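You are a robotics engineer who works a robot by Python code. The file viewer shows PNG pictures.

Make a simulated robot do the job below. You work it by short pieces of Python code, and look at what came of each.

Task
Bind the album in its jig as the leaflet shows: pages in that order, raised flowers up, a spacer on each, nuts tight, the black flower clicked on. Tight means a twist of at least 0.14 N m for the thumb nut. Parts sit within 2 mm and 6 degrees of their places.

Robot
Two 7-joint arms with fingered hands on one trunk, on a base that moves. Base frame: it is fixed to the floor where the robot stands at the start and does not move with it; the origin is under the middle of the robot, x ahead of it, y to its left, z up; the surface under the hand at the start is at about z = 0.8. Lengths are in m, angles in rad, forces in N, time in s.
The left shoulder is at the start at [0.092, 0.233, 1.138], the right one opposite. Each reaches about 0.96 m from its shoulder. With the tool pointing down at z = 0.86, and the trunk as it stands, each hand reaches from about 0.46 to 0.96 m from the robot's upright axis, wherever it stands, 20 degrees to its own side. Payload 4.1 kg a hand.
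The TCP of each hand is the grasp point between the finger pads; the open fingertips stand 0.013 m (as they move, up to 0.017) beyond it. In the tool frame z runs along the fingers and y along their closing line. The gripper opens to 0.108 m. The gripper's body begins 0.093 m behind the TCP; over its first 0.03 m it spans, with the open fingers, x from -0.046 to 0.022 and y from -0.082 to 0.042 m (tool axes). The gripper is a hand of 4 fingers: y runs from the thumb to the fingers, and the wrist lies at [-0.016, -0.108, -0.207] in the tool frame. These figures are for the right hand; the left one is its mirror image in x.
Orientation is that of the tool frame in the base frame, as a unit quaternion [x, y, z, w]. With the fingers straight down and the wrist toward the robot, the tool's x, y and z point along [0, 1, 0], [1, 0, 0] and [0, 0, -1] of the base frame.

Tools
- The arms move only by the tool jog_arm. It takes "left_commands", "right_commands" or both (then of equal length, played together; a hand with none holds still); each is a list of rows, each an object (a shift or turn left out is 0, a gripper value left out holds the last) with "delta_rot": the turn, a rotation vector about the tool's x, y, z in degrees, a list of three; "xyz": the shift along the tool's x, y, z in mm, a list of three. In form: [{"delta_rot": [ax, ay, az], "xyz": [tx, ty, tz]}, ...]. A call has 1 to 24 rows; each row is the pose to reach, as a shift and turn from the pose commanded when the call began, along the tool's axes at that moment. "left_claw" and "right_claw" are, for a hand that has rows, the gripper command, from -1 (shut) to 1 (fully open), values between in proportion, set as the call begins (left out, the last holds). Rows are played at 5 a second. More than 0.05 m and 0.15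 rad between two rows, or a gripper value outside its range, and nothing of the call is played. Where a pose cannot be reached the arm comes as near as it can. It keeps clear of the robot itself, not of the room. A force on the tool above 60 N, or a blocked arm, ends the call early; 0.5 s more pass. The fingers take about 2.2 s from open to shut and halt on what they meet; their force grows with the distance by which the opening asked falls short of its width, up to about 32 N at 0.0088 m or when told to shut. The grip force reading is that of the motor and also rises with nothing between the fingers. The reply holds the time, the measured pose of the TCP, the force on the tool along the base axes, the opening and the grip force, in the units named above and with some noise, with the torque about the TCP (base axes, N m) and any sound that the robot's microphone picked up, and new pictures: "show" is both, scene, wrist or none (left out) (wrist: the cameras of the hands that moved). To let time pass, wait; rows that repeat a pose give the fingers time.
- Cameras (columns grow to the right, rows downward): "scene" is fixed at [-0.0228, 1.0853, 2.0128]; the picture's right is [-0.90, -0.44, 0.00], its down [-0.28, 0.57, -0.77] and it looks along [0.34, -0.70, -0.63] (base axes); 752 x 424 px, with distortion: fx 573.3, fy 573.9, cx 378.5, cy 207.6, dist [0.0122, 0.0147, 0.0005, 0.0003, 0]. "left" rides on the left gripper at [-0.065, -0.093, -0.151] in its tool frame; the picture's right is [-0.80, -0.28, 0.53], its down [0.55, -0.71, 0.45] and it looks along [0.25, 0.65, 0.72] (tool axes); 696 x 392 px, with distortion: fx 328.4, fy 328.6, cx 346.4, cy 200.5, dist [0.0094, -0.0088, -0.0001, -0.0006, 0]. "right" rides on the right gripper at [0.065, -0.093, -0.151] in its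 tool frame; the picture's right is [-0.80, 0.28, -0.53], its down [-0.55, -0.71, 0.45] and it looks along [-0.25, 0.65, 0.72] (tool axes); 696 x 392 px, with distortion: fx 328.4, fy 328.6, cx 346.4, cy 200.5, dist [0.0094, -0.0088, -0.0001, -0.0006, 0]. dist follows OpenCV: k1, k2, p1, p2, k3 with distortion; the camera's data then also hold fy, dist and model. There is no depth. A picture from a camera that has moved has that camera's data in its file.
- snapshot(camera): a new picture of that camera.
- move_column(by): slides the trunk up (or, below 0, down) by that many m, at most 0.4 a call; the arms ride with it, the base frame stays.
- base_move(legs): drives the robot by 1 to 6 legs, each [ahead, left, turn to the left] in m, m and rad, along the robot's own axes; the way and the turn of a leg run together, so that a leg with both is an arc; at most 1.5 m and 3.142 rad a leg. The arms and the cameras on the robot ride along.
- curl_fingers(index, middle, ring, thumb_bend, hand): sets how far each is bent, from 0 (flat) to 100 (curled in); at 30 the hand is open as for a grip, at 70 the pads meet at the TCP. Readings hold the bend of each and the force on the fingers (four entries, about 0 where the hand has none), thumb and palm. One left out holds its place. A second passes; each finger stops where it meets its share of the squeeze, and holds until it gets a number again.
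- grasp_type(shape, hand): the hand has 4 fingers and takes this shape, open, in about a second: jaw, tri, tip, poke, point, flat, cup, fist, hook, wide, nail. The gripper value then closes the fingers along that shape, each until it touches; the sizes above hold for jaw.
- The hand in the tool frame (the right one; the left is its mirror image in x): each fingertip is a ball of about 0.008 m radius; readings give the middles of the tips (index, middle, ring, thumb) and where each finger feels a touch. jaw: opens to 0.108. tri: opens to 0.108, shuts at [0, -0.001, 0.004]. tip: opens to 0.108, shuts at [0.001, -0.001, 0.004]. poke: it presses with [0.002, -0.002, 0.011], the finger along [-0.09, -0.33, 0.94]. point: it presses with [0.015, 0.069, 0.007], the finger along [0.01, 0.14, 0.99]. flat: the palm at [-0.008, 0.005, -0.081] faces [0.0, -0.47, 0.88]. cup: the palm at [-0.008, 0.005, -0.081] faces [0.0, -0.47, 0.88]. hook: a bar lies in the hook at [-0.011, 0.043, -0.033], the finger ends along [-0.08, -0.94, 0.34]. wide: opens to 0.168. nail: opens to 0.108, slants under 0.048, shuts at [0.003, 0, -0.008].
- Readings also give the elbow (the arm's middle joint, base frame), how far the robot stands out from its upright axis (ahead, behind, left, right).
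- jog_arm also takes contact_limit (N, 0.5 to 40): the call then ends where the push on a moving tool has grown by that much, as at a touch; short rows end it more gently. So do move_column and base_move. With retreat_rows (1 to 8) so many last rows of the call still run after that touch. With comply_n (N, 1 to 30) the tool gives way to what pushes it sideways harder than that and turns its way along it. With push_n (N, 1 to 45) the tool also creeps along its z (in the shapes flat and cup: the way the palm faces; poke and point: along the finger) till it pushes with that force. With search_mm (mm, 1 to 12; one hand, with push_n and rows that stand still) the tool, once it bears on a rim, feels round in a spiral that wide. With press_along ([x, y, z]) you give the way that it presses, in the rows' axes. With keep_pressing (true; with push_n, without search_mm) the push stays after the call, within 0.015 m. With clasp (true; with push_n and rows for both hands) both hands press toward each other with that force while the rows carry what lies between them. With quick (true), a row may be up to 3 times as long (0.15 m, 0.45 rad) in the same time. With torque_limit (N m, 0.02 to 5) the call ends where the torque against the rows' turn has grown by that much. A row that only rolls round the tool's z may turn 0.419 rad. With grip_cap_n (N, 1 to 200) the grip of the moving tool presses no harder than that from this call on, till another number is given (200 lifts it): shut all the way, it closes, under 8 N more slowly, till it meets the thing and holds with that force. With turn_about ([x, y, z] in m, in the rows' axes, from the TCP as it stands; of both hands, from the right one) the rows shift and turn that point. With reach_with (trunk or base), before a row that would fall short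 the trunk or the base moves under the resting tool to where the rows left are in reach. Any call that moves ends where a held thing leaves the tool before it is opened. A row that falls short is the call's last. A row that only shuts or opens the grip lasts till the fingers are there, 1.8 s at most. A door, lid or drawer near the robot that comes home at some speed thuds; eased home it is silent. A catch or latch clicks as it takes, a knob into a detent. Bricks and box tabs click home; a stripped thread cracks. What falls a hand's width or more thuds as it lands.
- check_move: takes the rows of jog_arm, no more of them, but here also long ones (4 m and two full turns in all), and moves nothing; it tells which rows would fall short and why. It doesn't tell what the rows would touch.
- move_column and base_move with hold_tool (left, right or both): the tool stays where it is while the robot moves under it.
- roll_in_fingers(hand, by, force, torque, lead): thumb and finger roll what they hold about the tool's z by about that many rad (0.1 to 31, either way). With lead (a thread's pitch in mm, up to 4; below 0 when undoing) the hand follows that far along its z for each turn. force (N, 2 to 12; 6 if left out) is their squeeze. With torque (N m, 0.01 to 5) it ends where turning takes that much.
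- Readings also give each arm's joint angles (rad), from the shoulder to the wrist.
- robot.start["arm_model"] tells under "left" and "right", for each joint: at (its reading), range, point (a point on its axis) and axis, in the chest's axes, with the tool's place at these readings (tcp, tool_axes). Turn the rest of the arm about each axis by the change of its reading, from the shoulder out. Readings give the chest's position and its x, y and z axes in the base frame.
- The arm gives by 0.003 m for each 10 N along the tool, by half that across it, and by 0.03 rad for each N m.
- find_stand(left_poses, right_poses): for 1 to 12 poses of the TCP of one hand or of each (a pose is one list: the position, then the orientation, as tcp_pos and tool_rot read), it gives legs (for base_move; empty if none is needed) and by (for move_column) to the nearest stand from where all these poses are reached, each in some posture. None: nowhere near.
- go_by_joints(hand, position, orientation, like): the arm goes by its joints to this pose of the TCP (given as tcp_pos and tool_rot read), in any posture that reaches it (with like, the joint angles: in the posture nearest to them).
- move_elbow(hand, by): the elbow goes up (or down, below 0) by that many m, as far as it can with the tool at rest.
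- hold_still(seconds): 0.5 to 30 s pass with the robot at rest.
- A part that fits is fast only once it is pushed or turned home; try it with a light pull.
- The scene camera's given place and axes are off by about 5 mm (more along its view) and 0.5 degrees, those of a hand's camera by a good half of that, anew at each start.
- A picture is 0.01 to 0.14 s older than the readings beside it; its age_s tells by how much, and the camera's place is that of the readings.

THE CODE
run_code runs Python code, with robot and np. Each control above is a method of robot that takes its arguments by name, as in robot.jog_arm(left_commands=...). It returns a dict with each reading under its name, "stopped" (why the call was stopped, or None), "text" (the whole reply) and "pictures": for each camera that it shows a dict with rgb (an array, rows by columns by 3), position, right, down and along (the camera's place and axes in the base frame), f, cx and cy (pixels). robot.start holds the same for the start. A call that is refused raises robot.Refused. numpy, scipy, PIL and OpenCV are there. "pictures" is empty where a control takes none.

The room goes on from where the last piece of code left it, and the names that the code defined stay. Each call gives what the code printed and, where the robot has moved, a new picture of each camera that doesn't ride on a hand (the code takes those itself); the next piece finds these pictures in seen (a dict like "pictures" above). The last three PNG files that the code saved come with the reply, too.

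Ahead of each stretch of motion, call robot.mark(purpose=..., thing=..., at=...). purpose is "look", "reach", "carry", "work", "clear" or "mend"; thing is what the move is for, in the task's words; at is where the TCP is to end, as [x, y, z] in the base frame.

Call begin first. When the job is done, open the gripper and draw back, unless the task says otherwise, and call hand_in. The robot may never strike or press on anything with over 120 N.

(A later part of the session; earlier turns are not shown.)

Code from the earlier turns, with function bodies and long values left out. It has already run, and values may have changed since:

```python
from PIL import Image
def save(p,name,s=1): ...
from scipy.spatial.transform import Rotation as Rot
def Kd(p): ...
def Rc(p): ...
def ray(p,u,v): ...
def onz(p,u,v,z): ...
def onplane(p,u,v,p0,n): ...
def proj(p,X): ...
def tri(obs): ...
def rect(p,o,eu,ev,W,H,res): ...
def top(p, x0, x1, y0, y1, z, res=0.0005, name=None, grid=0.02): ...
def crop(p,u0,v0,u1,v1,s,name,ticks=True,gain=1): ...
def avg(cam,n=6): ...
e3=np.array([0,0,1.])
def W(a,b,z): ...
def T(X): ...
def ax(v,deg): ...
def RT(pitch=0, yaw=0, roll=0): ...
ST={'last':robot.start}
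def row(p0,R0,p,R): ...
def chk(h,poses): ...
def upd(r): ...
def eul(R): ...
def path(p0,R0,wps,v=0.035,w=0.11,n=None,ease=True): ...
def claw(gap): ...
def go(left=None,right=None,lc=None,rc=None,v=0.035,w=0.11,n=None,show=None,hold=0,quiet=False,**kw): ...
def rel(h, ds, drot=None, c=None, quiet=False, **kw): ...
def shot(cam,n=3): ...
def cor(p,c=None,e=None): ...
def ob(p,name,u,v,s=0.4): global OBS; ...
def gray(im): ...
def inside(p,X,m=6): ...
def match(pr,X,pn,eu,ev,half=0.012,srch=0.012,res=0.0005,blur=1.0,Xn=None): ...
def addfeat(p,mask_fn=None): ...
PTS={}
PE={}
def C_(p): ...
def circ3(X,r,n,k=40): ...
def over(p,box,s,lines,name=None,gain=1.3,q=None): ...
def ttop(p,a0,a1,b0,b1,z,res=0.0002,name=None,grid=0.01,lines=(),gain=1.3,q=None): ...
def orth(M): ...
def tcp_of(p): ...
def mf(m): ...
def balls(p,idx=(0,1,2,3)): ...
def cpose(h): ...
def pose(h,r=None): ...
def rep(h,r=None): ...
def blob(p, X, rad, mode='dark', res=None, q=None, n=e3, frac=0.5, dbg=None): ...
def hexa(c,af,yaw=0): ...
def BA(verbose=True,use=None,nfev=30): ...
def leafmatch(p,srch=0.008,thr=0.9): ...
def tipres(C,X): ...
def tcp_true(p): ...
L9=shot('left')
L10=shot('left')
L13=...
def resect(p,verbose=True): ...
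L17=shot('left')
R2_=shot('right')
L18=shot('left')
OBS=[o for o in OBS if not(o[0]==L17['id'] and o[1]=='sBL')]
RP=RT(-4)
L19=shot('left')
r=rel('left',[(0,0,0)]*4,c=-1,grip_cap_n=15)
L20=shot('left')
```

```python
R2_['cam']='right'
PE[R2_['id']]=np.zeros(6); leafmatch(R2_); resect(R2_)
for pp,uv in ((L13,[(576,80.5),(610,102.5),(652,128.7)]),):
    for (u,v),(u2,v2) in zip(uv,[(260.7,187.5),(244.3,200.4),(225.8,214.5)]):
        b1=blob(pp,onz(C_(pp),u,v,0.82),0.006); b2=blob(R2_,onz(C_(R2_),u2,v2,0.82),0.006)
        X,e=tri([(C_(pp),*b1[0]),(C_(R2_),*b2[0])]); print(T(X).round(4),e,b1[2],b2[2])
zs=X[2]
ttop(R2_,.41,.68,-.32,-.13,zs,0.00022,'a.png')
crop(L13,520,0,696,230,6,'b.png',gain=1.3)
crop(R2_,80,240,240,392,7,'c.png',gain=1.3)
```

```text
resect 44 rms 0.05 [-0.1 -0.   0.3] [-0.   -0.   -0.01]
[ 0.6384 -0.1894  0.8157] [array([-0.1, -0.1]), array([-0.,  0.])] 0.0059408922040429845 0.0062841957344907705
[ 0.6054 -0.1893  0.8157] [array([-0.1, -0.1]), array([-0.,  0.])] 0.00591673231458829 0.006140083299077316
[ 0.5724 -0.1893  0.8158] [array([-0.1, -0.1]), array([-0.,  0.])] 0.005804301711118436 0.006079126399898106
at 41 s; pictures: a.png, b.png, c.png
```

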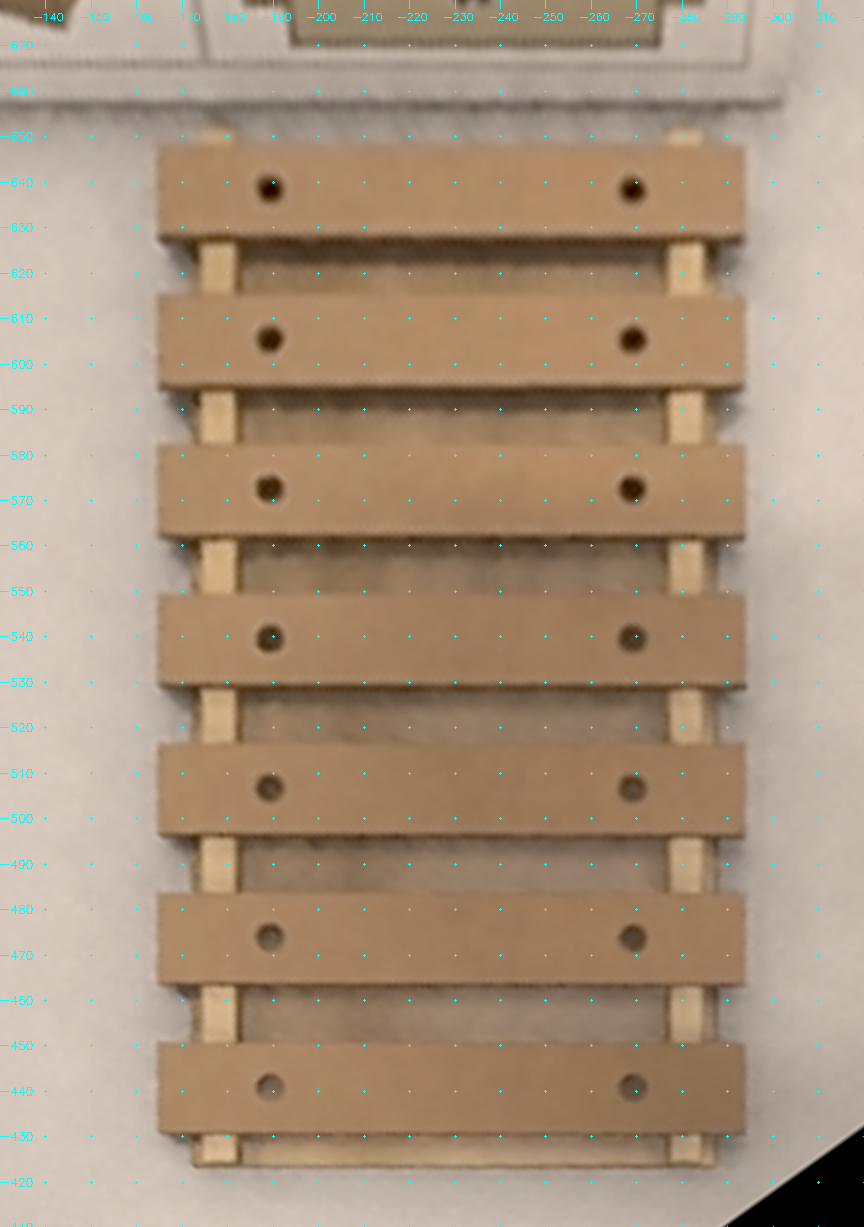

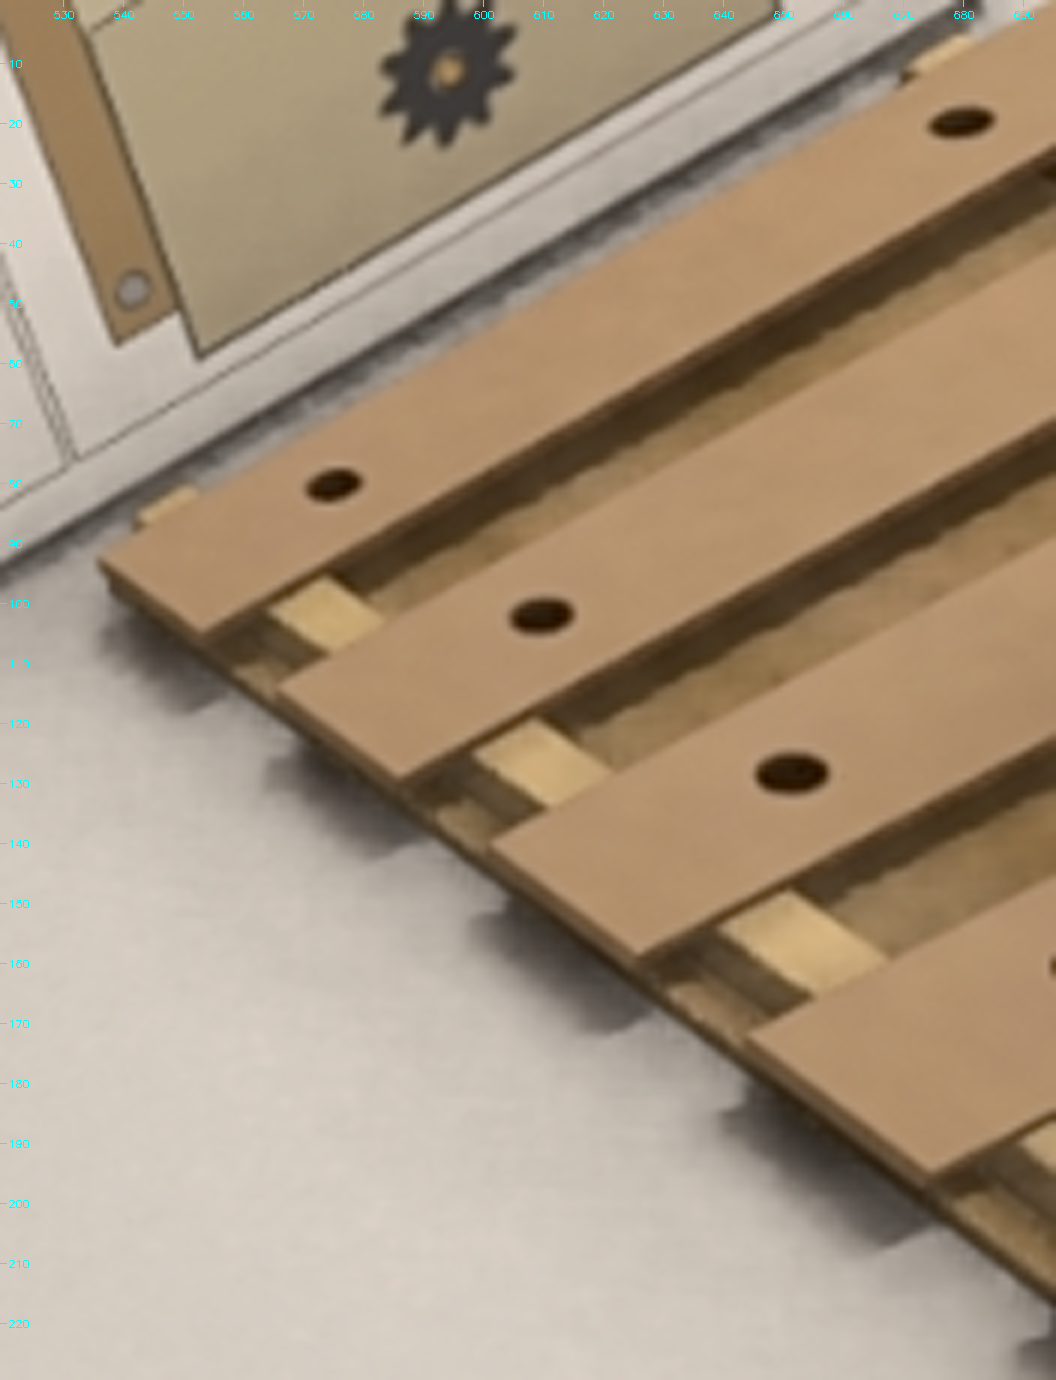

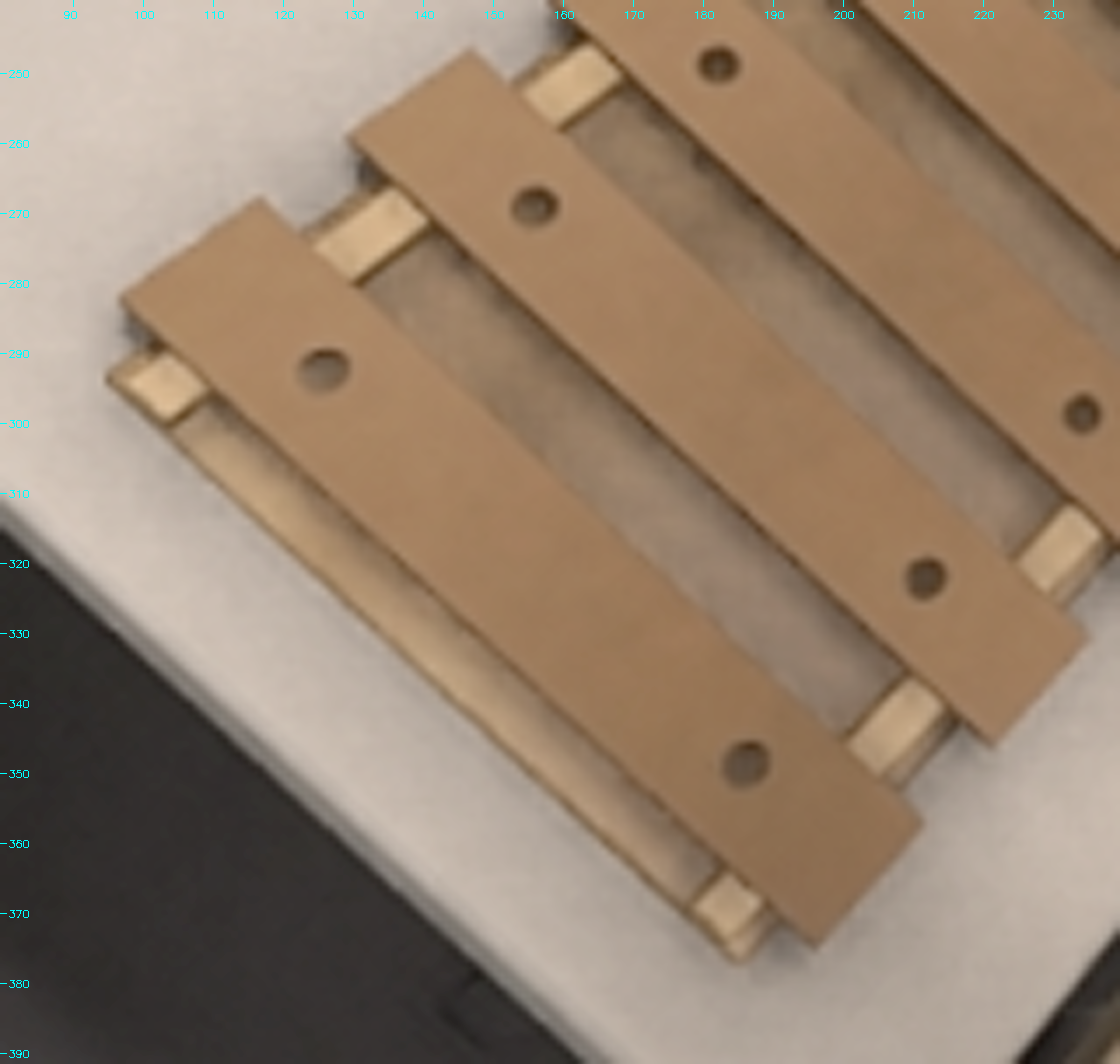

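```python
SPH={}
for k in range(7):
    for s,b0 in (('L',-0.1893),('R',-0.2693)):
        b=blob(R2_,W(0.4405+0.033*k,b0,zs),0.006); SPH[(k,s)]=b[1]; ob(R2_,'sp%d%s'%(k,s),*b[0],0.2); PTS['sp%d%s'%(k,s)]=b[1]
    print(k,T(SPH[(k,'L')]).round(4),T(SPH[(k,'R')]).round(4))
robot.mark(purpose='reach',thing='spacer',at=list(W(0.434,-0.229,0.819)))
r=upd(robot.grasp_type(shape='tri',hand='right'))
r=go(right=[(W(0.44,-0.235,0.90),RT(1)),(W(0.436,-0.2293,0.85),RT(1))],rc=claw(0.024)); print(r['right_fingertips']); rep('left')
R3=shot('right'); print(leafmatch(R3)); save(R3,'a.png',2)
```

```text
0 [ 0.441  -0.1893  0.8158] [ 0.4409 -0.2692  0.8158]
1 [ 0.474  -0.1893  0.8158] [ 0.4737 -0.2692  0.8158]
2 [ 0.5067 -0.1893  0.8158] [ 0.5066 -0.269   0.8158]
3 [ 0.5395 -0.1893  0.8158] [ 0.5395 -0.2691  0.8158]
4 [ 0.5725 -0.1893  0.8158] [ 0.5724 -0.269   0.8158]
5 [ 0.6054 -0.1893  0.8158] [ 0.6053 -0.2691  0.8158]
6 [ 0.6384 -0.1894  0.8158] [ 0.6382 -0.2691  0.8158]
right t 44.9 T [ 0.4429 -0.2438  0.9333] pyr [0.34 3.21 0.14] F [0.6 0.1 0. ] M [0.   0.   0.02] gap 0.023 ff [0.0, 0.1, 0.0, 0.1, 0.0, 0.0] stop None
  extra {'left_touch': [[-0.009, 0.0012, 0.0043], [0.0103, 0.0015, 0.0041], None, [-0.0016, -0.0028, 0.0017]], 'right hand out of reach, approached as far as the arm can': 'row 5 (row 5: joint 1, 4 at its end (1 is at the shoulder); short by 0.009 m and 0.017 rad)'}
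[[0.01, 0.0192, 0.0032], [-0.0098, 0.0191, 0.0044], [-0.0272, -0.0066, -0.0598], [-0.0002, -0.0204, 0.0038]]
left t 44.9 T [0.7486 0.2839 0.9085] pyr [-3.69 -0.02  0.23] F [ 0.4  0.  -0.3] M [ 0.02 -0.04 -0.04] gap 0.0002 ff [6.3, 6.7, 0.0, 0.0, 12.6, 0.0] stop None
  extra {'left_touch': [[-0.009, 0.0012, 0.0043], [0.0103, 0.0015, 0.0041], None, [-0.0016, -0.0028, 0.0017]], 'right hand out of reach, approached as far as the arm can': 'row 5 (row 5: joint 1, 4 at its end (1 is at the shoulder); short by 0.009 m and 0.017 rad)'}
16
at 45 s; pictures: scene, a.png
```

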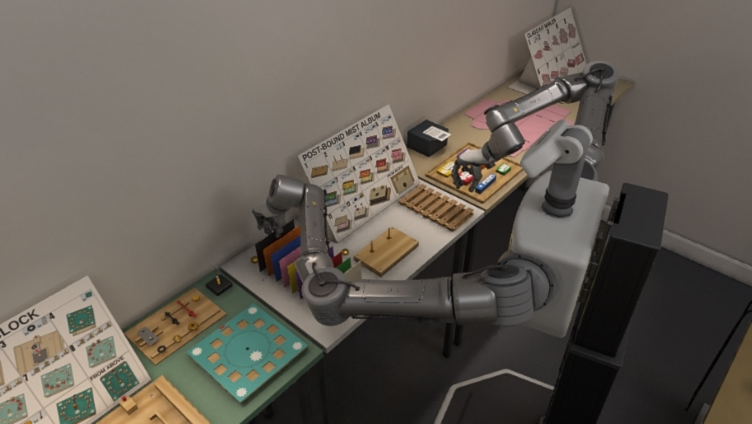

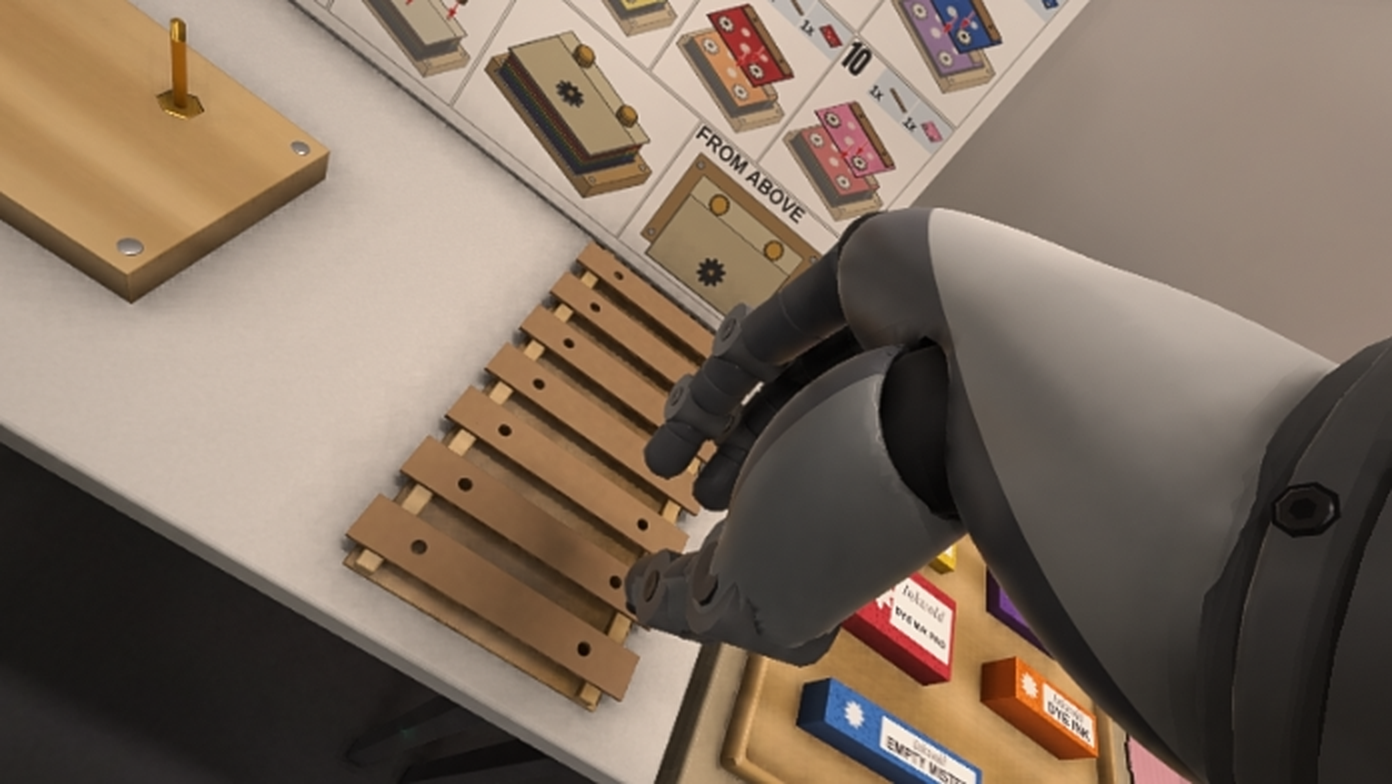

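```python
print(ST['last']['text'])
def chk(h,poses):
    p0,R0_=pose(h)
    return robot.check_move(**{h+'_commands':[row(p0,R0_,p,R) for p,R in poses]})['text']
print(chk('right',[(W(0.436,-0.2293,0.85),RT(1)),(W(0.432,-0.2293,0.818),RT(1))]))
def pq(p,R): return [float(x) for x in np.r_[p,Rot.from_matrix(R).as_quat()]]
RPs=[pq(W(0.43,-0.229,0.818),RT()),pq(W(0.43,-0.229,0.88),RT()),pq(W(0.635,-0.229,0.818),RT()),pq(W(0.548,0.045,0.84),RT()),pq(W(0.548,-0.08,0.9),RT(0,15)),pq(W(0.548,0.045,0.89),RT())]
LPs=[pq(W(0.748,0.284,0.908),RT(-4)),pq(W(0.748,0.284,1.04),RT(-4)),pq(W(0.48,0.284,0.908),RT(-4)),pq(W(0.48,0.284,1.04),RT(-4)),pq(W(0.46,0.045,0.86),RT(88)),pq(W(0.42,0.045,0.86),RT(88)),pq(W(0.80,0.335,0.81),RT()),pq(W(0.785,0.164,0.81),RT()),pq(W(0.548,0.005,0.86),RT())]
print(robot.find_stand(left_poses=LPs,right_poses=RPs))
```

```text
t: 44.9
left_tcp_pos: [0.7967, 0.0785, 0.9063]
left_tool_rot: [0.793, 0.608, -0.019, -0.027]
left_contact_force: [0.4, -0.1, -0.3]
left_moment: [0.01, -0.04, -0.04]
left_finger_gap: 0.0002
left_finger_force: 15.1
left_shape: tri
left_bend: [71.0, 70.0, 100.0, 70.0]
left_finger forces: [6.3, 6.7, 0.0, 0.0, 12.6, 0.0]
left_fingertips: [[-0.0087, 0.0059, 0.0039], [0.011, 0.0059, 0.004], [0.0273, -0.0043, -0.0715], [-0.0011, -0.007, 0.003]]
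left_touch: [[-0.009, 0.0012, 0.0043], [0.0103, 0.0015, 0.0041], -, [-0.0016, -0.0028, 0.0017]]
left_joint angles: [1.262, 0.593, -1.026, 1.405, 0.953, -1.265, 0.77]
left_elbow: [0.4521, 0.343, 1.0642]
right_tcp_pos: [0.3645, -0.3495, 0.9334]
right_tool_rot: [0.777, 0.629, 0.002, 0.0]
right_contact_force: [0.6, -0.1, 0.0]
right_moment: [0.0, 0.0, 0.02]
right_finger_gap: 0.023
right_finger_force: 0.2
right_shape: tri
right_bend: [61.0, 61.0, 95.0, 61.0]
right_finger forces: [0.0, 0.1, 0.0, 0.1, 0.0, 0.0]
right_fingertips: [[0.01, 0.0192, 0.0032], [-0.0098, 0.0191, 0.0044], [-0.0272, -0.0066, -0.0598], [-0.0002, -0.0204, 0.0038]]
right_joint angles: [-1.148, 1.836, 1.189, 2.515, -2.007, 1.129, -1.824]
right_elbow: [0.0676, -0.6031, 1.239]
right hand out of reach, approached as far as the arm can: row 5 (row 5: joint 1, 4 at its end (1 is at the shoulder); short by 0.009 m and 0.017 rad)
right joints allow a turn about the tool's z of: [0.0, -0.524]
trunk travel left (down, up): [-0.625, 0.315]
robot x, y, heading: [-0.0, 0.0009, -0.005]
stands out: [0.852, 0.289, 0.421, 0.686]
chest position: [0.003, -0.0012, 1.1175]
chest axes: [[1.0, 0.0, -0.0035], [0.0, 1.0, 0.0013], [0.0035, -0.0013, 1.0]]
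right hand would fall short: row 1, 2 (row 1: joint 1, 4 at its end (1 is at the shoulder); short by 0.085 m and 0.07 rad; the last pose is in reach with the trunk moved by 0.1 m; with reach_with the robot looks for a place from which the rows are in reach)
right fingertips at the last pose, as now bent (base frame): [[0.382, -0.328, 0.814], [0.376, -0.347, 0.814], [0.345, -0.356, 0.877], [0.34, -0.328, 0.814]]
{'stopped': None, 'text': 'legs: [[0.0, 0.0, -0.524]]\nby: 0.0', 'legs': [[0.0, 0.0, -0.524]], 'by': 0.0, 'pictures': {}}
at 45 s; pictures: scene
```

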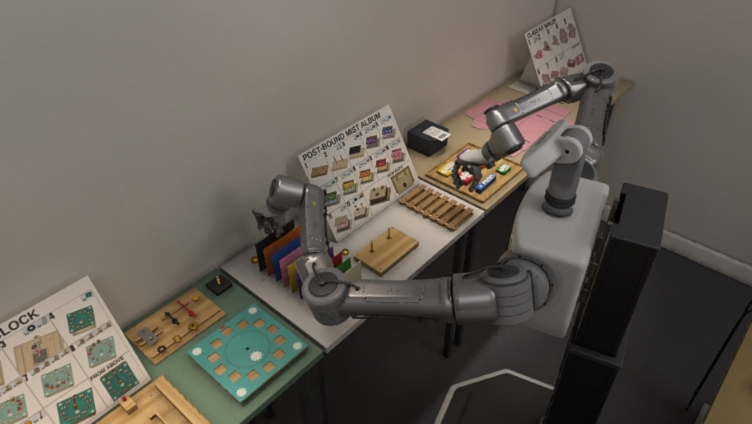

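```python
AM=robot.start['arm_model']
def fk(h,q):
    m=AM[h]; R=np.eye(3); t=np.zeros(3); pts=[]; axs=[]
    for i in range(7):
        a=R@np.array(m['axis'][i]); a/=np.linalg.norm(a); p=R@np.array(m['point'][i])+t; pts.append(p); axs.append(a)
        Ri=Rot.from_rotvec(a*(q[i]-m['at'][i])).as_matrix(); R=Ri@R; t=Ri@(t-p)+p
    return R@np.array(m['tcp'])+t,R@orth(np.array(m['tool_axes']).T),np.array(pts),np.array(axs)
def ik(h,p,R,q0,it=60,ns=0.15):
    rg=np.array(AM[h]['range']); mid=rg.mean(1); hw=(rg[:,1]-rg[:,0])/2; q=np.array(q0,float)
    for k in range(it):
        x,Rx,pts,axs=fk(h,q); e=np.r_[p-x,0.3*Rot.from_matrix(R@Rx.T).as_rotvec()]
        J=np.vstack([np.cross(axs,x-pts).T,0.3*axs.T]); Ji=J.T@np.linalg.inv(J@J.T+1e-4*np.eye(6))
        dq=Ji@e+(np.eye(7)-Ji@J)@(-ns*((q-mid)/hw)**3*(k<it-8)); dq*=min(1,0.3/np.abs(dq).max()); q=np.clip(q+dq,rg[:,0],rg[:,1])
    x,Rx,pts,axs=fk(h,q)
    return q,np.linalg.norm(p-x)+0.3*Rot.from_matrix(R@Rx.T).magnitude(),np.minimum(q-rg[:,0],rg[:,1]-q),pts
qL=ST['last']['left_joint angles']; qR=robot.start['right_joint angles']
seqR=[(W(0.48,-0.229,0.95),RT()),(W(0.43,-0.229,0.88),RT()),(W(0.43,-0.229,0.818),RT()),(W(0.635,-0.229,0.818),RT()),(W(0.548,-0.08,0.9),RT(0,15)),(W(0.548,0.045,0.84),RT())]
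seqL=[(W(0.80,0.335,0.81),RT()),(W(0.748,0.284,1.04),RT(-4)),(W(0.48,0.284,0.908),RT(-4)),(W(0.48,0.284,1.04),RT(-4)),(W(0.5,0.2,1.03),RT(45)),(W(0.46,0.1,0.95),RT(80)),(W(0.46,0.045,0.86),RT(88)),(W(0.42,0.045,0.86),RT(88))]
def ev(da,db,hd,dz,v=False):
    Rb=ax(e3,hd); c=W(da,db,1.1175+dz)+Rb@np.array([0.003,0,0]); out=[]
    for h,seq,q in (('right',seqR,qR),('left',seqL,qL)):
        ms=[]
        for p,R in seq:
            q,err,m,pts=ik(h,Rb.T@(p-c),Rb.T@R,q,40); ms.append('%s%.2f/%d'%('!' if err>0.003 else '',m.min(),m.argmin()+1))
            if v: print(h,T(p).round(2),q.round(2),'elbow',T(Rb@pts[3]+c).round(2),'wr',T(Rb@pts[5]+c).round(2))
        out.append(' '.join(ms))
    print((da,db,hd,dz),' | '.join(out))
for cfg in [(0,0,0,0),(0,0,-15,0),(0,0,-30,0),(-0.06,0,-15,0),(-0.1,0,-15,0),(-0.06,0.05,-15,0),(-0.06,0,-15,0.05),(0,0,0,0.1),(0,0,-15,0.08),(-0.08,0.05,-15,-0.05)]: ev(*cfg)
ev(-0.06,0,-15,0,True)
```

```text
(0, 0, 0, 0) 0.08/4 !0.00/4 !0.00/4 0.02/1 !0.00/2 !0.00/1 | 0.85/2 0.67/6 0.09/4 0.11/4 !0.00/4 0.43/4 0.72/2 0.74/4
(0, 0, -15, 0) 0.03/2 0.00/2 !0.00/1 !0.00/1 !0.00/1 !0.00/1 | 0.99/6 0.66/6 !0.00/4 !0.00/4 !0.00/4 0.30/4 0.69/4 0.64/4
(0, 0, -30, 0) !0.00/2 !0.00/1 !0.00/1 !0.00/1 !0.00/1 !0.00/1 | 0.88/4 0.64/4 !0.00/4 !0.00/4 !0.00/4 0.18/4 0.58/4 0.54/4
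(-0.06, 0, -15, 0) !0.00/2 !0.00/2 !0.00/1 !0.00/1 !0.00/1 !0.00/1 | 0.99/4 0.66/6 0.09/4 0.11/4 !0.00/4 0.41/4 0.74/6 0.71/6
(-0.1, 0, -15, 0) !0.00/2 !0.00/2 !0.00/1 !0.00/1 !0.00/1 !0.00/1 | 0.55/4 0.66/6 0.21/4 0.24/4 0.05/4 0.49/4 0.75/6 0.73/6
(-0.06, 0.05, -15, 0) 0.06/2 0.07/2 !0.00/1 !0.00/1 !0.00/1 !0.00/1 | 1.02/6 0.64/6 0.07/4 0.09/4 !0.00/4 0.47/4 0.71/6 0.69/6
(-0.06, 0, -15, 0.05) !0.00/2 !0.00/1 !0.00/1 !0.00/1 !0.00/1 !0.00/1 | 0.89/4 0.70/6 0.12/4 0.08/4 0.00/4 0.52/4 0.66/6 0.63/6
(0, 0, 0, 0.1) 0.02/4 !0.00/4 0.02/4 0.41/5 0.28/4 0.48/5 | 0.72/2 0.74/6 0.19/4 0.08/4 0.10/4 0.67/4 0.61/6 0.59/6
(0, 0, -15, 0.08) !0.00/2 !0.00/1 !0.00/1 !0.00/1 !0.00/1 !0.00/1 | 1.10/6 0.72/6 !0.00/4 !0.00/4 !0.00/4 0.50/4 0.57/6 0.54/6
(-0.08, 0.05, -15, -0.05) 0.08/2 0.08/2 0.02/2 !0.00/1 !0.00/1 !0.00/1 | 0.94/4 0.60/6 0.12/4 0.20/4 !0.00/4 0.41/4 0.71/2 0.71/4
right [ 0.48 -0.23  0.95] [-0.85  2.57  0.8   2.02 -1.79  0.68 -1.78] elbow [ 0.21 -0.45  1.36] wr [ 0.37 -0.25  1.16]
right [ 0.43 -0.23  0.88] [-1.03  2.57  0.89  2.2  -2.16  0.79 -1.42] elbow [ 0.23 -0.46  1.33] wr [ 0.32 -0.25  1.09]
right [ 0.43 -0.23  0.82] [-1.15  2.57  0.91  2.19 -2.38  0.83 -1.23] elbow [ 0.24 -0.47  1.3 ] wr [ 0.33 -0.27  1.05]
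right [ 0.64 -0.23  0.82] [-1.15  2.57  0.87  1.49 -1.81  0.43 -1.87] elbow [ 0.24 -0.47  1.3 ] wr [ 0.5  -0.36  1.13]
right [ 0.55 -0.08  0.9 ] [-1.15  2.57  1.19  1.78 -1.87  0.71 -1.9 ] elbow [ 0.24 -0.47  1.31] wr [ 0.44 -0.24  1.17]
right [0.55 0.04 0.84] [-1.15  2.57  1.27  1.86 -2.09  1.04 -1.2 ] elbow [ 0.24 -0.46  1.31] wr [ 0.42 -0.22  1.18]
left [0.8  0.34 0.81] [ 1.08  0.71 -0.94  1.02  0.92 -0.96  0.55] elbow [0.35 0.41 1.02] wr [0.69 0.35 1.02]
left [0.75 0.28 1.04] [ 1.41  0.92 -1.03  1.35  1.2  -1.35  0.72] elbow [0.35 0.44 1.16] wr [0.65 0.3  1.25]
left [0.48 0.28 0.91] [ 0.95  1.4  -1.05  2.43  0.9  -1.3   1.34] elbow [0.19 0.58 1.13] wr [0.39 0.3  1.12]
left [0.48 0.28 1.04] [ 1.32  1.51 -1.03  2.4   1.31 -1.37  1.26] elbow [0.19 0.58 1.21] wr [0.39 0.3  1.25]
left [0.5  0.2  1.03] [ 0.67  0.98 -0.87  2.51 -0.22 -1.58  1.31] elbow [0.23 0.52 0.96] wr [0.3  0.22 1.09]
left [0.46 0.1  0.95] [ 0.19  0.52 -0.92  2.11 -1.53 -1.06  1.6 ] elbow [0.1  0.4  0.78] wr [0.24 0.12 0.88]
left [0.46 0.04 0.86] [ 0.26  0.43 -1.09  1.72 -1.83 -1.27  1.94] elbow [0.13 0.37 0.77] wr [0.25 0.06 0.76]
left [0.42 0.04 0.86] [ 0.2   0.44 -1.13  1.79 -1.88 -1.3   1.9 ] elbow [0.1  0.38 0.77] wr [0.21 0.06 0.76]
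(-0.06, 0, -15, 0) !0.00/2 !0.00/2 !0.00/1 !0.00/1 !0.00/1 !0.00/1 | 0.99/4 0.66/6 0.09/4 0.11/4 !0.00/4 0.41/4 0.74/6 0.71/6
at 45 s; pictures: none, as the robot has not moved
```

```python
best=None
for sg in [(1,1,-1,1,-1,1,-1),(1,1,-1,1,-1,-1,-1),(1,1,1,1,1,1,1)]:
    ql=np.array([0.95,1.4,-1.05,2.43,0.9,-1.3,1.34]); x,Rx,_,_=fk('left',ql); x2,Rx2,_,_=fk('right',ql*sg); print(sg,x.round(3),x2.round(3),Rx2[:,2].round(2))
qR=np.array([0.95,1.4,-1.05,2.2,0.9,-1.3,1.34])*np.array((1,1,-1,1,-1,1,-1))
for cfg in [(0,0,0,0),(-0.06,0,0,0),(-0.06,0,-8,0),(0,0,-15,0),(-0.06,0,-15,0),(-0.1,0,-15,0),(-0.08,0,-8,0),(-0.08,0,-8,0.05),(-0.08,0.04,-8,0),(0,0,0,0.1),(-0.1,0,-8,0.0)]: ev(*cfg)
ev(-0.08,0,-8,0,True)
```

```text
(1, 1, -1, 1, -1, 1, -1) [ 0.535  0.281 -0.212] [-0.18  -0.516  0.246] [-0.9  -0.33 -0.28]
(1, 1, -1, 1, -1, -1, -1) [ 0.535  0.281 -0.212] [ 0.102 -0.172  0.203] [ 0.02  0.93 -0.37]
(1, 1, 1, 1, 1, 1, 1) [ 0.535  0.281 -0.212] [ 0.535 -0.278 -0.211] [-0.07 -0.01 -1.  ]
(0, 0, 0, 0) !0.00/4 !0.00/4 !0.00/4 0.11/2 0.00/2 !0.00/2 | 0.85/2 0.67/6 0.09/4 0.11/4 !0.00/4 0.43/4 0.72/2 0.74/4
(-0.06, 0, 0, 0) 0.05/2 0.01/4 0.05/4 0.13/2 !0.00/2 !0.00/2 | !0.17/4 !0.00/2 !0.00/2 !0.00/1 !0.00/1 !0.00/1 !0.00/1 !0.00/1
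(-0.06, 0, -8, 0) !0.00/2 !0.00/2 0.00/6 0.31/6 0.26/4 0.26/6 | 0.73/4 0.66/6 0.17/4 0.19/4 0.02/4 0.47/4 0.76/2 0.74/6
(0, 0, -15, 0) !0.00/2 !0.00/2 !0.00/4 0.29/6 0.16/4 0.26/6 | 0.99/6 0.66/6 !0.00/4 !0.00/4 !0.00/4 0.30/4 0.69/4 0.64/4
(-0.06, 0, -15, 0) !0.00/2 !0.00/2 0.03/6 0.41/6 0.35/4 0.37/6 | 0.99/4 0.66/6 0.09/4 0.11/4 !0.00/4 0.41/4 0.74/6 0.71/6
(-0.1, 0, -15, 0) !0.00/2 !0.00/6 0.08/6 0.49/6 0.48/4 0.44/6 | 0.55/4 0.66/6 0.21/4 0.24/4 0.05/4 0.49/4 0.75/6 0.73/6
(-0.08, 0, -8, 0) !0.00/2 !0.00/2 0.03/6 0.34/6 0.30/6 0.29/6 | 0.32/4 0.65/6 0.24/4 0.26/4 0.08/4 0.52/4 0.75/2 0.75/6
(-0.08, 0, -8, 0.05) 0.00/6 !0.00/6 0.13/4 0.55/6 0.35/4 0.34/6 | !0.17/4 !0.00/2 !0.00/1 !0.00/2 !0.00/2 !0.00/2 !0.00/1 !0.00/1
(-0.08, 0.04, -8, 0) 0.04/6 !0.00/2 !0.00/2 0.09/2 !0.00/2 !0.00/2 | 0.47/4 0.67/6 0.23/4 0.25/4 0.10/4 0.57/4 0.66/2 0.68/2
(0, 0, 0, 0.1) !0.00/2 !0.00/4 !0.00/4 0.45/4 0.09/4 0.16/6 | 0.72/2 0.74/6 0.19/4 0.08/4 0.10/4 0.67/4 0.61/6 0.59/6
(-0.1, 0, -8, 0.0) 0.01/2 !0.00/6 0.05/6 0.38/6 0.31/6 0.32/6 | !0.17/4 !0.00/1 !0.00/1 !0.00/1 !0.00/2 !0.00/2 !0.00/2 !0.00/2
right [ 0.48 -0.23  0.95] [ 1.09 -0.4   0.84  2.22 -0.76 -2.01 -0.77] elbow [ 0.3  -0.    0.94] wr [ 0.37 -0.25  1.16]
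right [ 0.43 -0.23  0.88] [ 0.7  -0.4   0.56  2.4  -0.57 -2.01 -0.61] elbow [ 0.23 -0.04  0.85] wr [ 0.32 -0.25  1.09]
right [ 0.43 -0.23  0.82] [ 0.23 -0.08  0.09  2.41 -0.16 -1.98 -0.02] elbow [ 0.13 -0.18  0.75] wr [ 0.32 -0.25  1.03]
right [ 0.64 -0.23  0.82] [ 0.52  0.34 -0.08  1.81  0.2  -1.66  0.39] elbow [ 0.26 -0.3   0.82] wr [ 0.53 -0.25  1.03]
right [ 0.55 -0.08  0.9 ] [ 0.77  0.72 -0.66  2.18  0.63 -1.71  0.98] elbow [ 0.32 -0.39  0.94] wr [ 0.45 -0.12  1.11]
right [0.55 0.04 0.84] [ 1.03  0.56 -1.13  1.97  0.53 -1.72  1.54] elbow [ 0.38 -0.3   0.98] wr [0.44 0.03 1.05]
left [0.8  0.34 0.81] [ 1.37  0.34 -1.26  0.36  1.39 -0.76  0.2 ] elbow [0.35 0.3  1.07] wr [0.69 0.35 1.02]
left [0.75 0.28 1.04] [ 1.48  0.61 -0.93  1.02  1.11 -1.35  0.54] elbow [0.34 0.38 1.15] wr [0.65 0.3  1.25]
left [0.48 0.28 0.91] [ 1.06  1.17 -1.08  2.27  0.92 -1.35  1.25] elbow [0.18 0.57 1.1 ] wr [0.39 0.3  1.12]
left [0.48 0.28 1.04] [ 1.45  1.29 -1.15  2.25  1.28 -1.36  1.22] elbow [0.18 0.57 1.21] wr [0.39 0.3  1.25]
left [0.5  0.2  1.03] [ 0.83  0.88 -0.99  2.44 -0.18 -1.49  1.34] elbow [0.2  0.52 0.98] wr [0.28 0.22 1.1 ]
left [0.46 0.1  0.95] [ 0.33  0.45 -0.99  1.99 -1.49 -1.02  1.64] elbow [0.09 0.4  0.79] wr [0.24 0.12 0.88]
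left [0.46 0.04 0.86] [ 0.38  0.35 -1.15  1.61 -1.8  -1.24  1.99] elbow [0.11 0.36 0.78] wr [0.25 0.06 0.76]
left [0.42 0.04 0.86] [ 0.32  0.37 -1.19  1.69 -1.83 -1.26  1.95] elbow [0.08 0.37 0.77] wr [0.21 0.06 0.76]
(-0.08, 0, -8, 0) !0.00/2 !0.00/2 0.03/6 0.34/6 0.30/6 0.29/6 | 0.32/4 0.65/6 0.24/4 0.26/4 0.08/4 0.52/4 0.75/2 0.75/6
at 45 s; pictures: none, as the robot has not moved
```

```python
qR=np.array([0.95,1.4,-1.05,2.2,0.9,-1.3,1.34])
seqL=seqL[1:]+[(W(0.6,0.3,1.0),RT()),(W(0.80,0.335,0.81),RT())]
for cfg in [(0,0,0,0),(-0.06,0,0,0),(-0.06,0,-8,0),(0,0,-15,0),(-0.06,0,-15,0),(-0.1,0,-15,0),(-0.08,0,-8,0),(-0.08,0,-8,0.05),(-0.08,0.04,-8,0),(0,0,0,0.1),(-0.1,0,-8,0.0),(-0.1,0.03,-12,0.0),(-0.12,0.03,-15,0.0)]: ev(*cfg)
ev(-0.1,0.03,-15,0,True)
```

```text
(0, 0, 0, 0) !0.00/4 !0.00/4 !0.00/4 0.25/4 !0.00/4 0.18/4 | 0.69/6 0.09/4 0.11/4 !0.00/4 0.43/4 0.72/2 0.74/4 0.46/4 0.86/2
(-0.06, 0, 0, 0) !0.00/4 !0.00/4 !0.00/4 0.44/4 0.13/4 0.32/6 | 0.72/6 0.28/4 0.30/4 0.12/4 0.56/4 0.68/2 0.70/2 0.62/6 !0.53/4
(-0.06, 0, -8, 0) !0.00/4 !0.00/4 !0.00/4 0.53/4 0.23/4 0.38/6 | 0.69/6 0.17/4 0.19/4 0.02/4 0.47/4 0.76/2 0.74/6 0.56/4 0.73/4
(0, 0, -15, 0) !0.00/4 !0.00/4 !0.00/4 0.42/4 0.14/4 0.33/6 | 0.66/6 !0.00/4 !0.00/4 !0.00/4 0.30/4 0.69/4 0.64/4 0.26/4 0.98/6
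(-0.06, 0, -15, 0) 0.02/4 !0.00/4 !0.00/4 0.63/4 0.33/4 0.43/6 | 0.68/6 0.09/4 0.11/4 !0.00/4 0.41/4 0.74/6 0.71/6 0.46/4 0.99/4
(-0.1, 0, -15, 0) 0.14/4 0.03/4 0.10/4 0.78/4 0.46/4 0.50/6 | 0.69/6 0.21/4 0.23/4 0.05/4 0.49/4 0.75/6 0.73/6 0.60/4 0.55/4
(-0.08, 0, -8, 0) 0.00/4 !0.00/4 !0.00/4 0.60/4 0.29/4 0.41/6 | 0.70/6 0.24/4 0.26/4 0.08/4 0.52/4 0.75/2 0.75/6 0.61/6 0.32/4
(-0.08, 0, -8, 0.05) 0.02/4 !0.00/4 0.06/4 0.67/4 0.33/4 0.40/6 | 0.75/6 0.27/4 0.23/4 0.14/4 0.63/4 0.69/6 0.67/6 0.62/4 !0.12/4
(-0.08, 0.04, -8, 0) 0.02/4 !0.00/4 !0.00/4 0.61/4 0.27/4 0.42/6 | 0.69/6 0.23/4 0.25/4 0.10/4 0.57/4 0.66/2 0.68/2 0.52/6 0.47/4
(0, 0, 0, 0.1) !0.00/4 !0.00/4 !0.00/4 0.42/4 0.07/4 0.19/6 | 0.77/6 0.19/4 0.08/4 0.10/4 0.67/4 0.61/6 0.59/6 0.47/4 0.73/2
(-0.1, 0, -8, 0.0) 0.06/4 !0.00/4 0.03/4 0.67/4 0.36/4 0.45/6 | 0.71/6 0.31/4 0.32/4 0.14/4 0.57/4 0.74/2 0.76/6 0.63/6 !0.57/4
(-0.1, 0.03, -12, 0.0) 0.12/4 0.00/4 0.08/4 0.74/4 0.39/4 0.48/6 | 0.69/6 0.24/4 0.26/4 0.10/4 0.56/4 0.72/2 0.73/6 0.55/6 0.32/4
(-0.12, 0.03, -15, 0.0) 0.22/4 0.09/4 0.16/4 0.87/4 0.51/4 0.53/6 | 0.69/6 0.27/4 0.29/4 0.12/4 0.57/4 0.74/6 0.72/6 0.57/6 !0.24/4
right [ 0.48 -0.23  0.95] [ 1.09  1.35 -1.08  2.36  0.93 -1.32  1.35] elbow [ 0.19 -0.53  1.14] wr [ 0.37 -0.25  1.16]
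right [ 0.43 -0.23  0.88] [ 0.86  1.35 -1.09  2.48  0.67 -1.32  1.45] elbow [ 0.16 -0.55  1.1 ] wr [ 0.32 -0.25  1.09]
right [ 0.43 -0.23  0.82] [ 0.68  1.25 -1.07  2.41  0.5  -1.31  1.41] elbow [ 0.15 -0.54  1.04] wr [ 0.32 -0.25  1.03]
right [ 0.64 -0.23  0.82] [ 0.95  0.95 -1.06  1.73  0.74 -1.13  1.07] elbow [ 0.26 -0.46  1.02] wr [ 0.53 -0.25  1.03]
right [ 0.55 -0.08  0.9 ] [ 1.16  0.92 -1.16  2.08  0.82 -1.29  1.19] elbow [ 0.3  -0.43  1.08] wr [ 0.45 -0.12  1.11]
right [0.55 0.04 0.84] [ 1.22  0.55 -1.32  1.87  0.65 -1.51  1.59] elbow [ 0.35 -0.3   1.04] wr [0.44 0.03 1.05]
left [0.75 0.28 1.04] [ 1.47  0.76 -1.03  1.11  1.17 -1.33  0.64] elbow [0.34 0.41 1.16] wr [0.65 0.3  1.25]
left [0.48 0.28 0.91] [ 1.05  1.27 -1.1   2.31  0.91 -1.34  1.34] elbow [0.2  0.59 1.12] wr [0.39 0.3  1.12]
left [0.48 0.28 1.04] [ 1.42  1.38 -1.13  2.29  1.28 -1.38  1.28] elbow [0.19 0.58 1.21] wr [0.39 0.3  1.25]
left [0.5  0.2  1.03] [ 0.8   0.93 -0.97  2.45 -0.2  -1.57  1.36] elbow [0.23 0.53 0.98] wr [0.28 0.22 1.1 ]
left [0.46 0.1  0.95] [ 0.31  0.45 -0.94  1.99 -1.49 -1.08  1.6 ] elbow [0.11 0.41 0.79] wr [0.24 0.12 0.88]
left [0.46 0.04 0.86] [ 0.36  0.35 -1.09  1.59 -1.79 -1.27  1.96] elbow [0.12 0.37 0.78] wr [0.25 0.06 0.76]
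left [0.42 0.04 0.86] [ 0.29  0.36 -1.12  1.67 -1.83 -1.29  1.9 ] elbow [0.1  0.37 0.77] wr [0.21 0.06 0.76]
left [0.6 0.3 1. ] [ 1.1   1.07 -0.82  1.92  1.   -1.46  1.  ] elbow [0.26 0.54 1.1 ] wr [0.49 0.32 1.21]
left [0.8  0.34 0.81] [ 1.2   0.52 -0.94  0.65  0.98 -0.89  0.39] elbow [0.35 0.36 1.04] wr [0.69 0.35 1.02]
(-0.1, 0.03, -15, 0) 0.15/4 0.03/4 0.11/4 0.78/4 0.44/4 0.50/6 | 0.68/6 0.20/4 0.22/4 0.06/4 0.52/4 0.74/6 0.72/6 0.55/6 0.62/4
at 45 s; pictures: none, as the robot has not moved
```

```python
S3=shot('scene')
print('bench behind',onz(C_(S3),700,420,0.78).round(2),onz(C_(S3),750,340,0.78).round(2),'rod foot',onz(C_(S3),688,410,0).round(2))
robot.mark(purpose='carry',thing='black back cover',at=list(W(0.46,0.045,0.87)))
r=go(left=[(W(0.7486,0.284,0.95),RP),(W(0.746,0.284,1.025),RP),(W(0.71,0.28,1.05),RT(8)),(W(0.64,0.27,1.045),RT(30))],v=0.03)
L21=shot('left'); save(L21,'a.png',2); print(r['left_fingertips'])
```

```text
bench behind [-0.38  0.08  0.78] [-0.48 -0.23  0.78] rod foot [-0.56 -0.58  0.  ]
left t 47.6 T [0.6387 0.2715 1.0443] pyr [29.69  0.   -0.2 ] F [-0.  -0.7 -1.2] M [-0.02 -0.01  0.06] gap 0.0 ff [6.8, 6.1, 0.0, 0.0, 13.0, 0.0] stop None
  extra {'left_touch': [[-0.0097, 0.0018, 0.0039], [0.0089, 0.0006, 0.0034], None, [-0.0008, -0.0008, 0.0028]]}
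[[-0.0093, 0.0068, 0.0035], [0.0088, 0.0056, 0.0044], [0.0273, -0.0043, -0.0715], [-0.0011, -0.007, 0.003]]
at 48 s; pictures: scene, a.png
```

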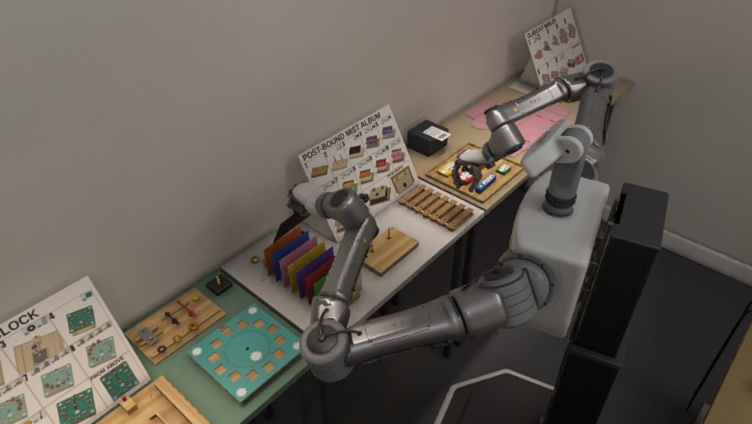

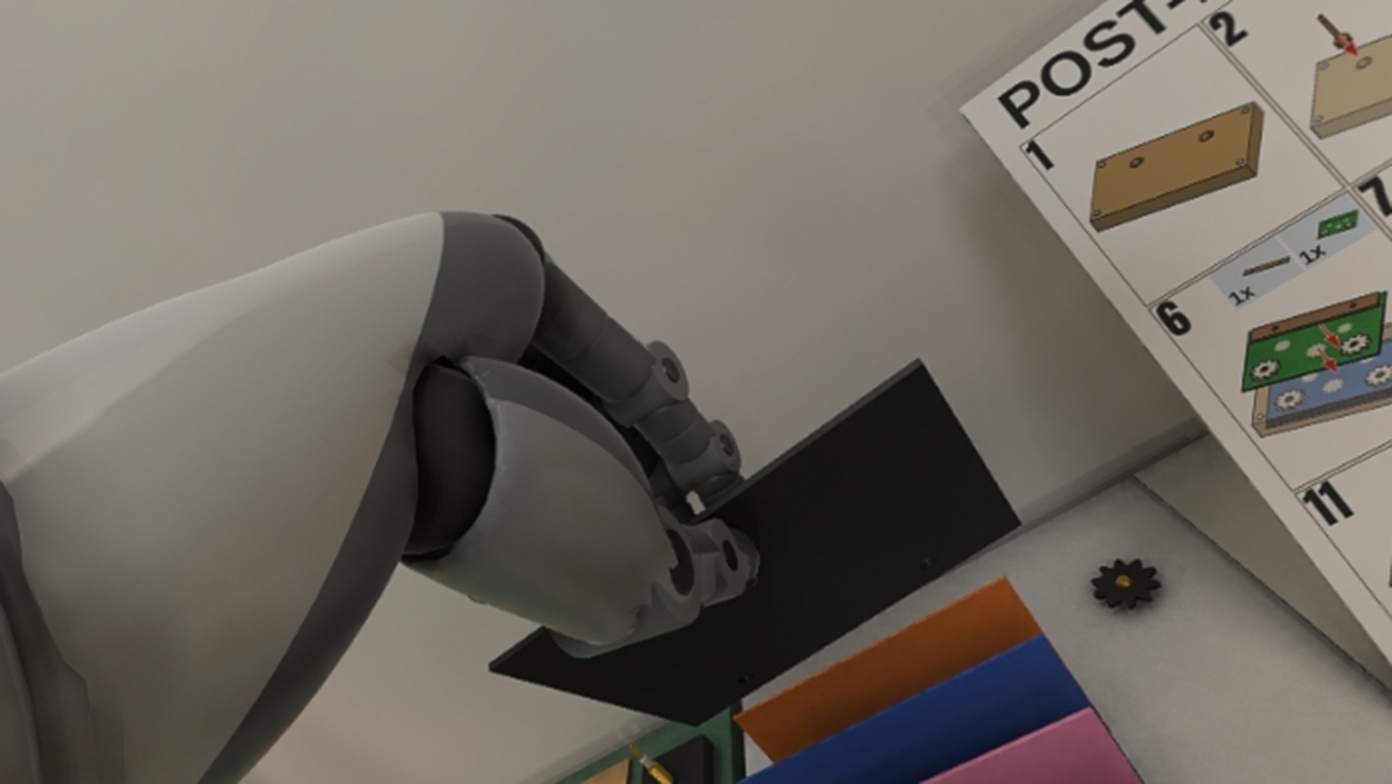

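```python
crop(S3,520,140,752,424,4,'a.png',gain=1.8)
q=C_(S3)
for z in (0.72,0.75,0.8,0.85): print(z,T(onz(q,696,423,z)).round(3),T(onz(q,751,328,z)).round(3))
for z in (1.2,1.3,1.35,1.4): print('col',z,[onz(q,u,v,z).round(3)[:2] for u,v in((624,184),(668,193),(660,248),(610,236))])
```

```text
0.72 [-0.383 -0.058  0.72 ] [-0.403 -0.466  0.72 ]
0.75 [-0.381 -0.033  0.75 ] [-0.4   -0.431  0.75 ]
0.8 [-0.378  0.01   0.8  ] [-0.397 -0.373  0.8  ]
0.85 [-0.375  0.052  0.85 ] [-0.393 -0.315  0.85 ]
col 1.2 [array([-0.069, -0.17 ]), array([-0.165, -0.178]), array([-0.166,  0.032]), array([-0.067,  0.038])]
col 1.3 [array([-0.063, -0.016]), array([-0.147, -0.023]), array([-0.148,  0.161]), array([-0.061,  0.166])]
col 1.35 [array([-0.06 ,  0.061]), array([-0.138,  0.055]), array([-0.139,  0.225]), array([-0.059,  0.23 ])]
col 1.4 [array([-0.057,  0.138]), array([-0.13 ,  0.132]), array([-0.13,  0.29]), array([-0.056,  0.295])]
at 48 s; pictures: a.png
```

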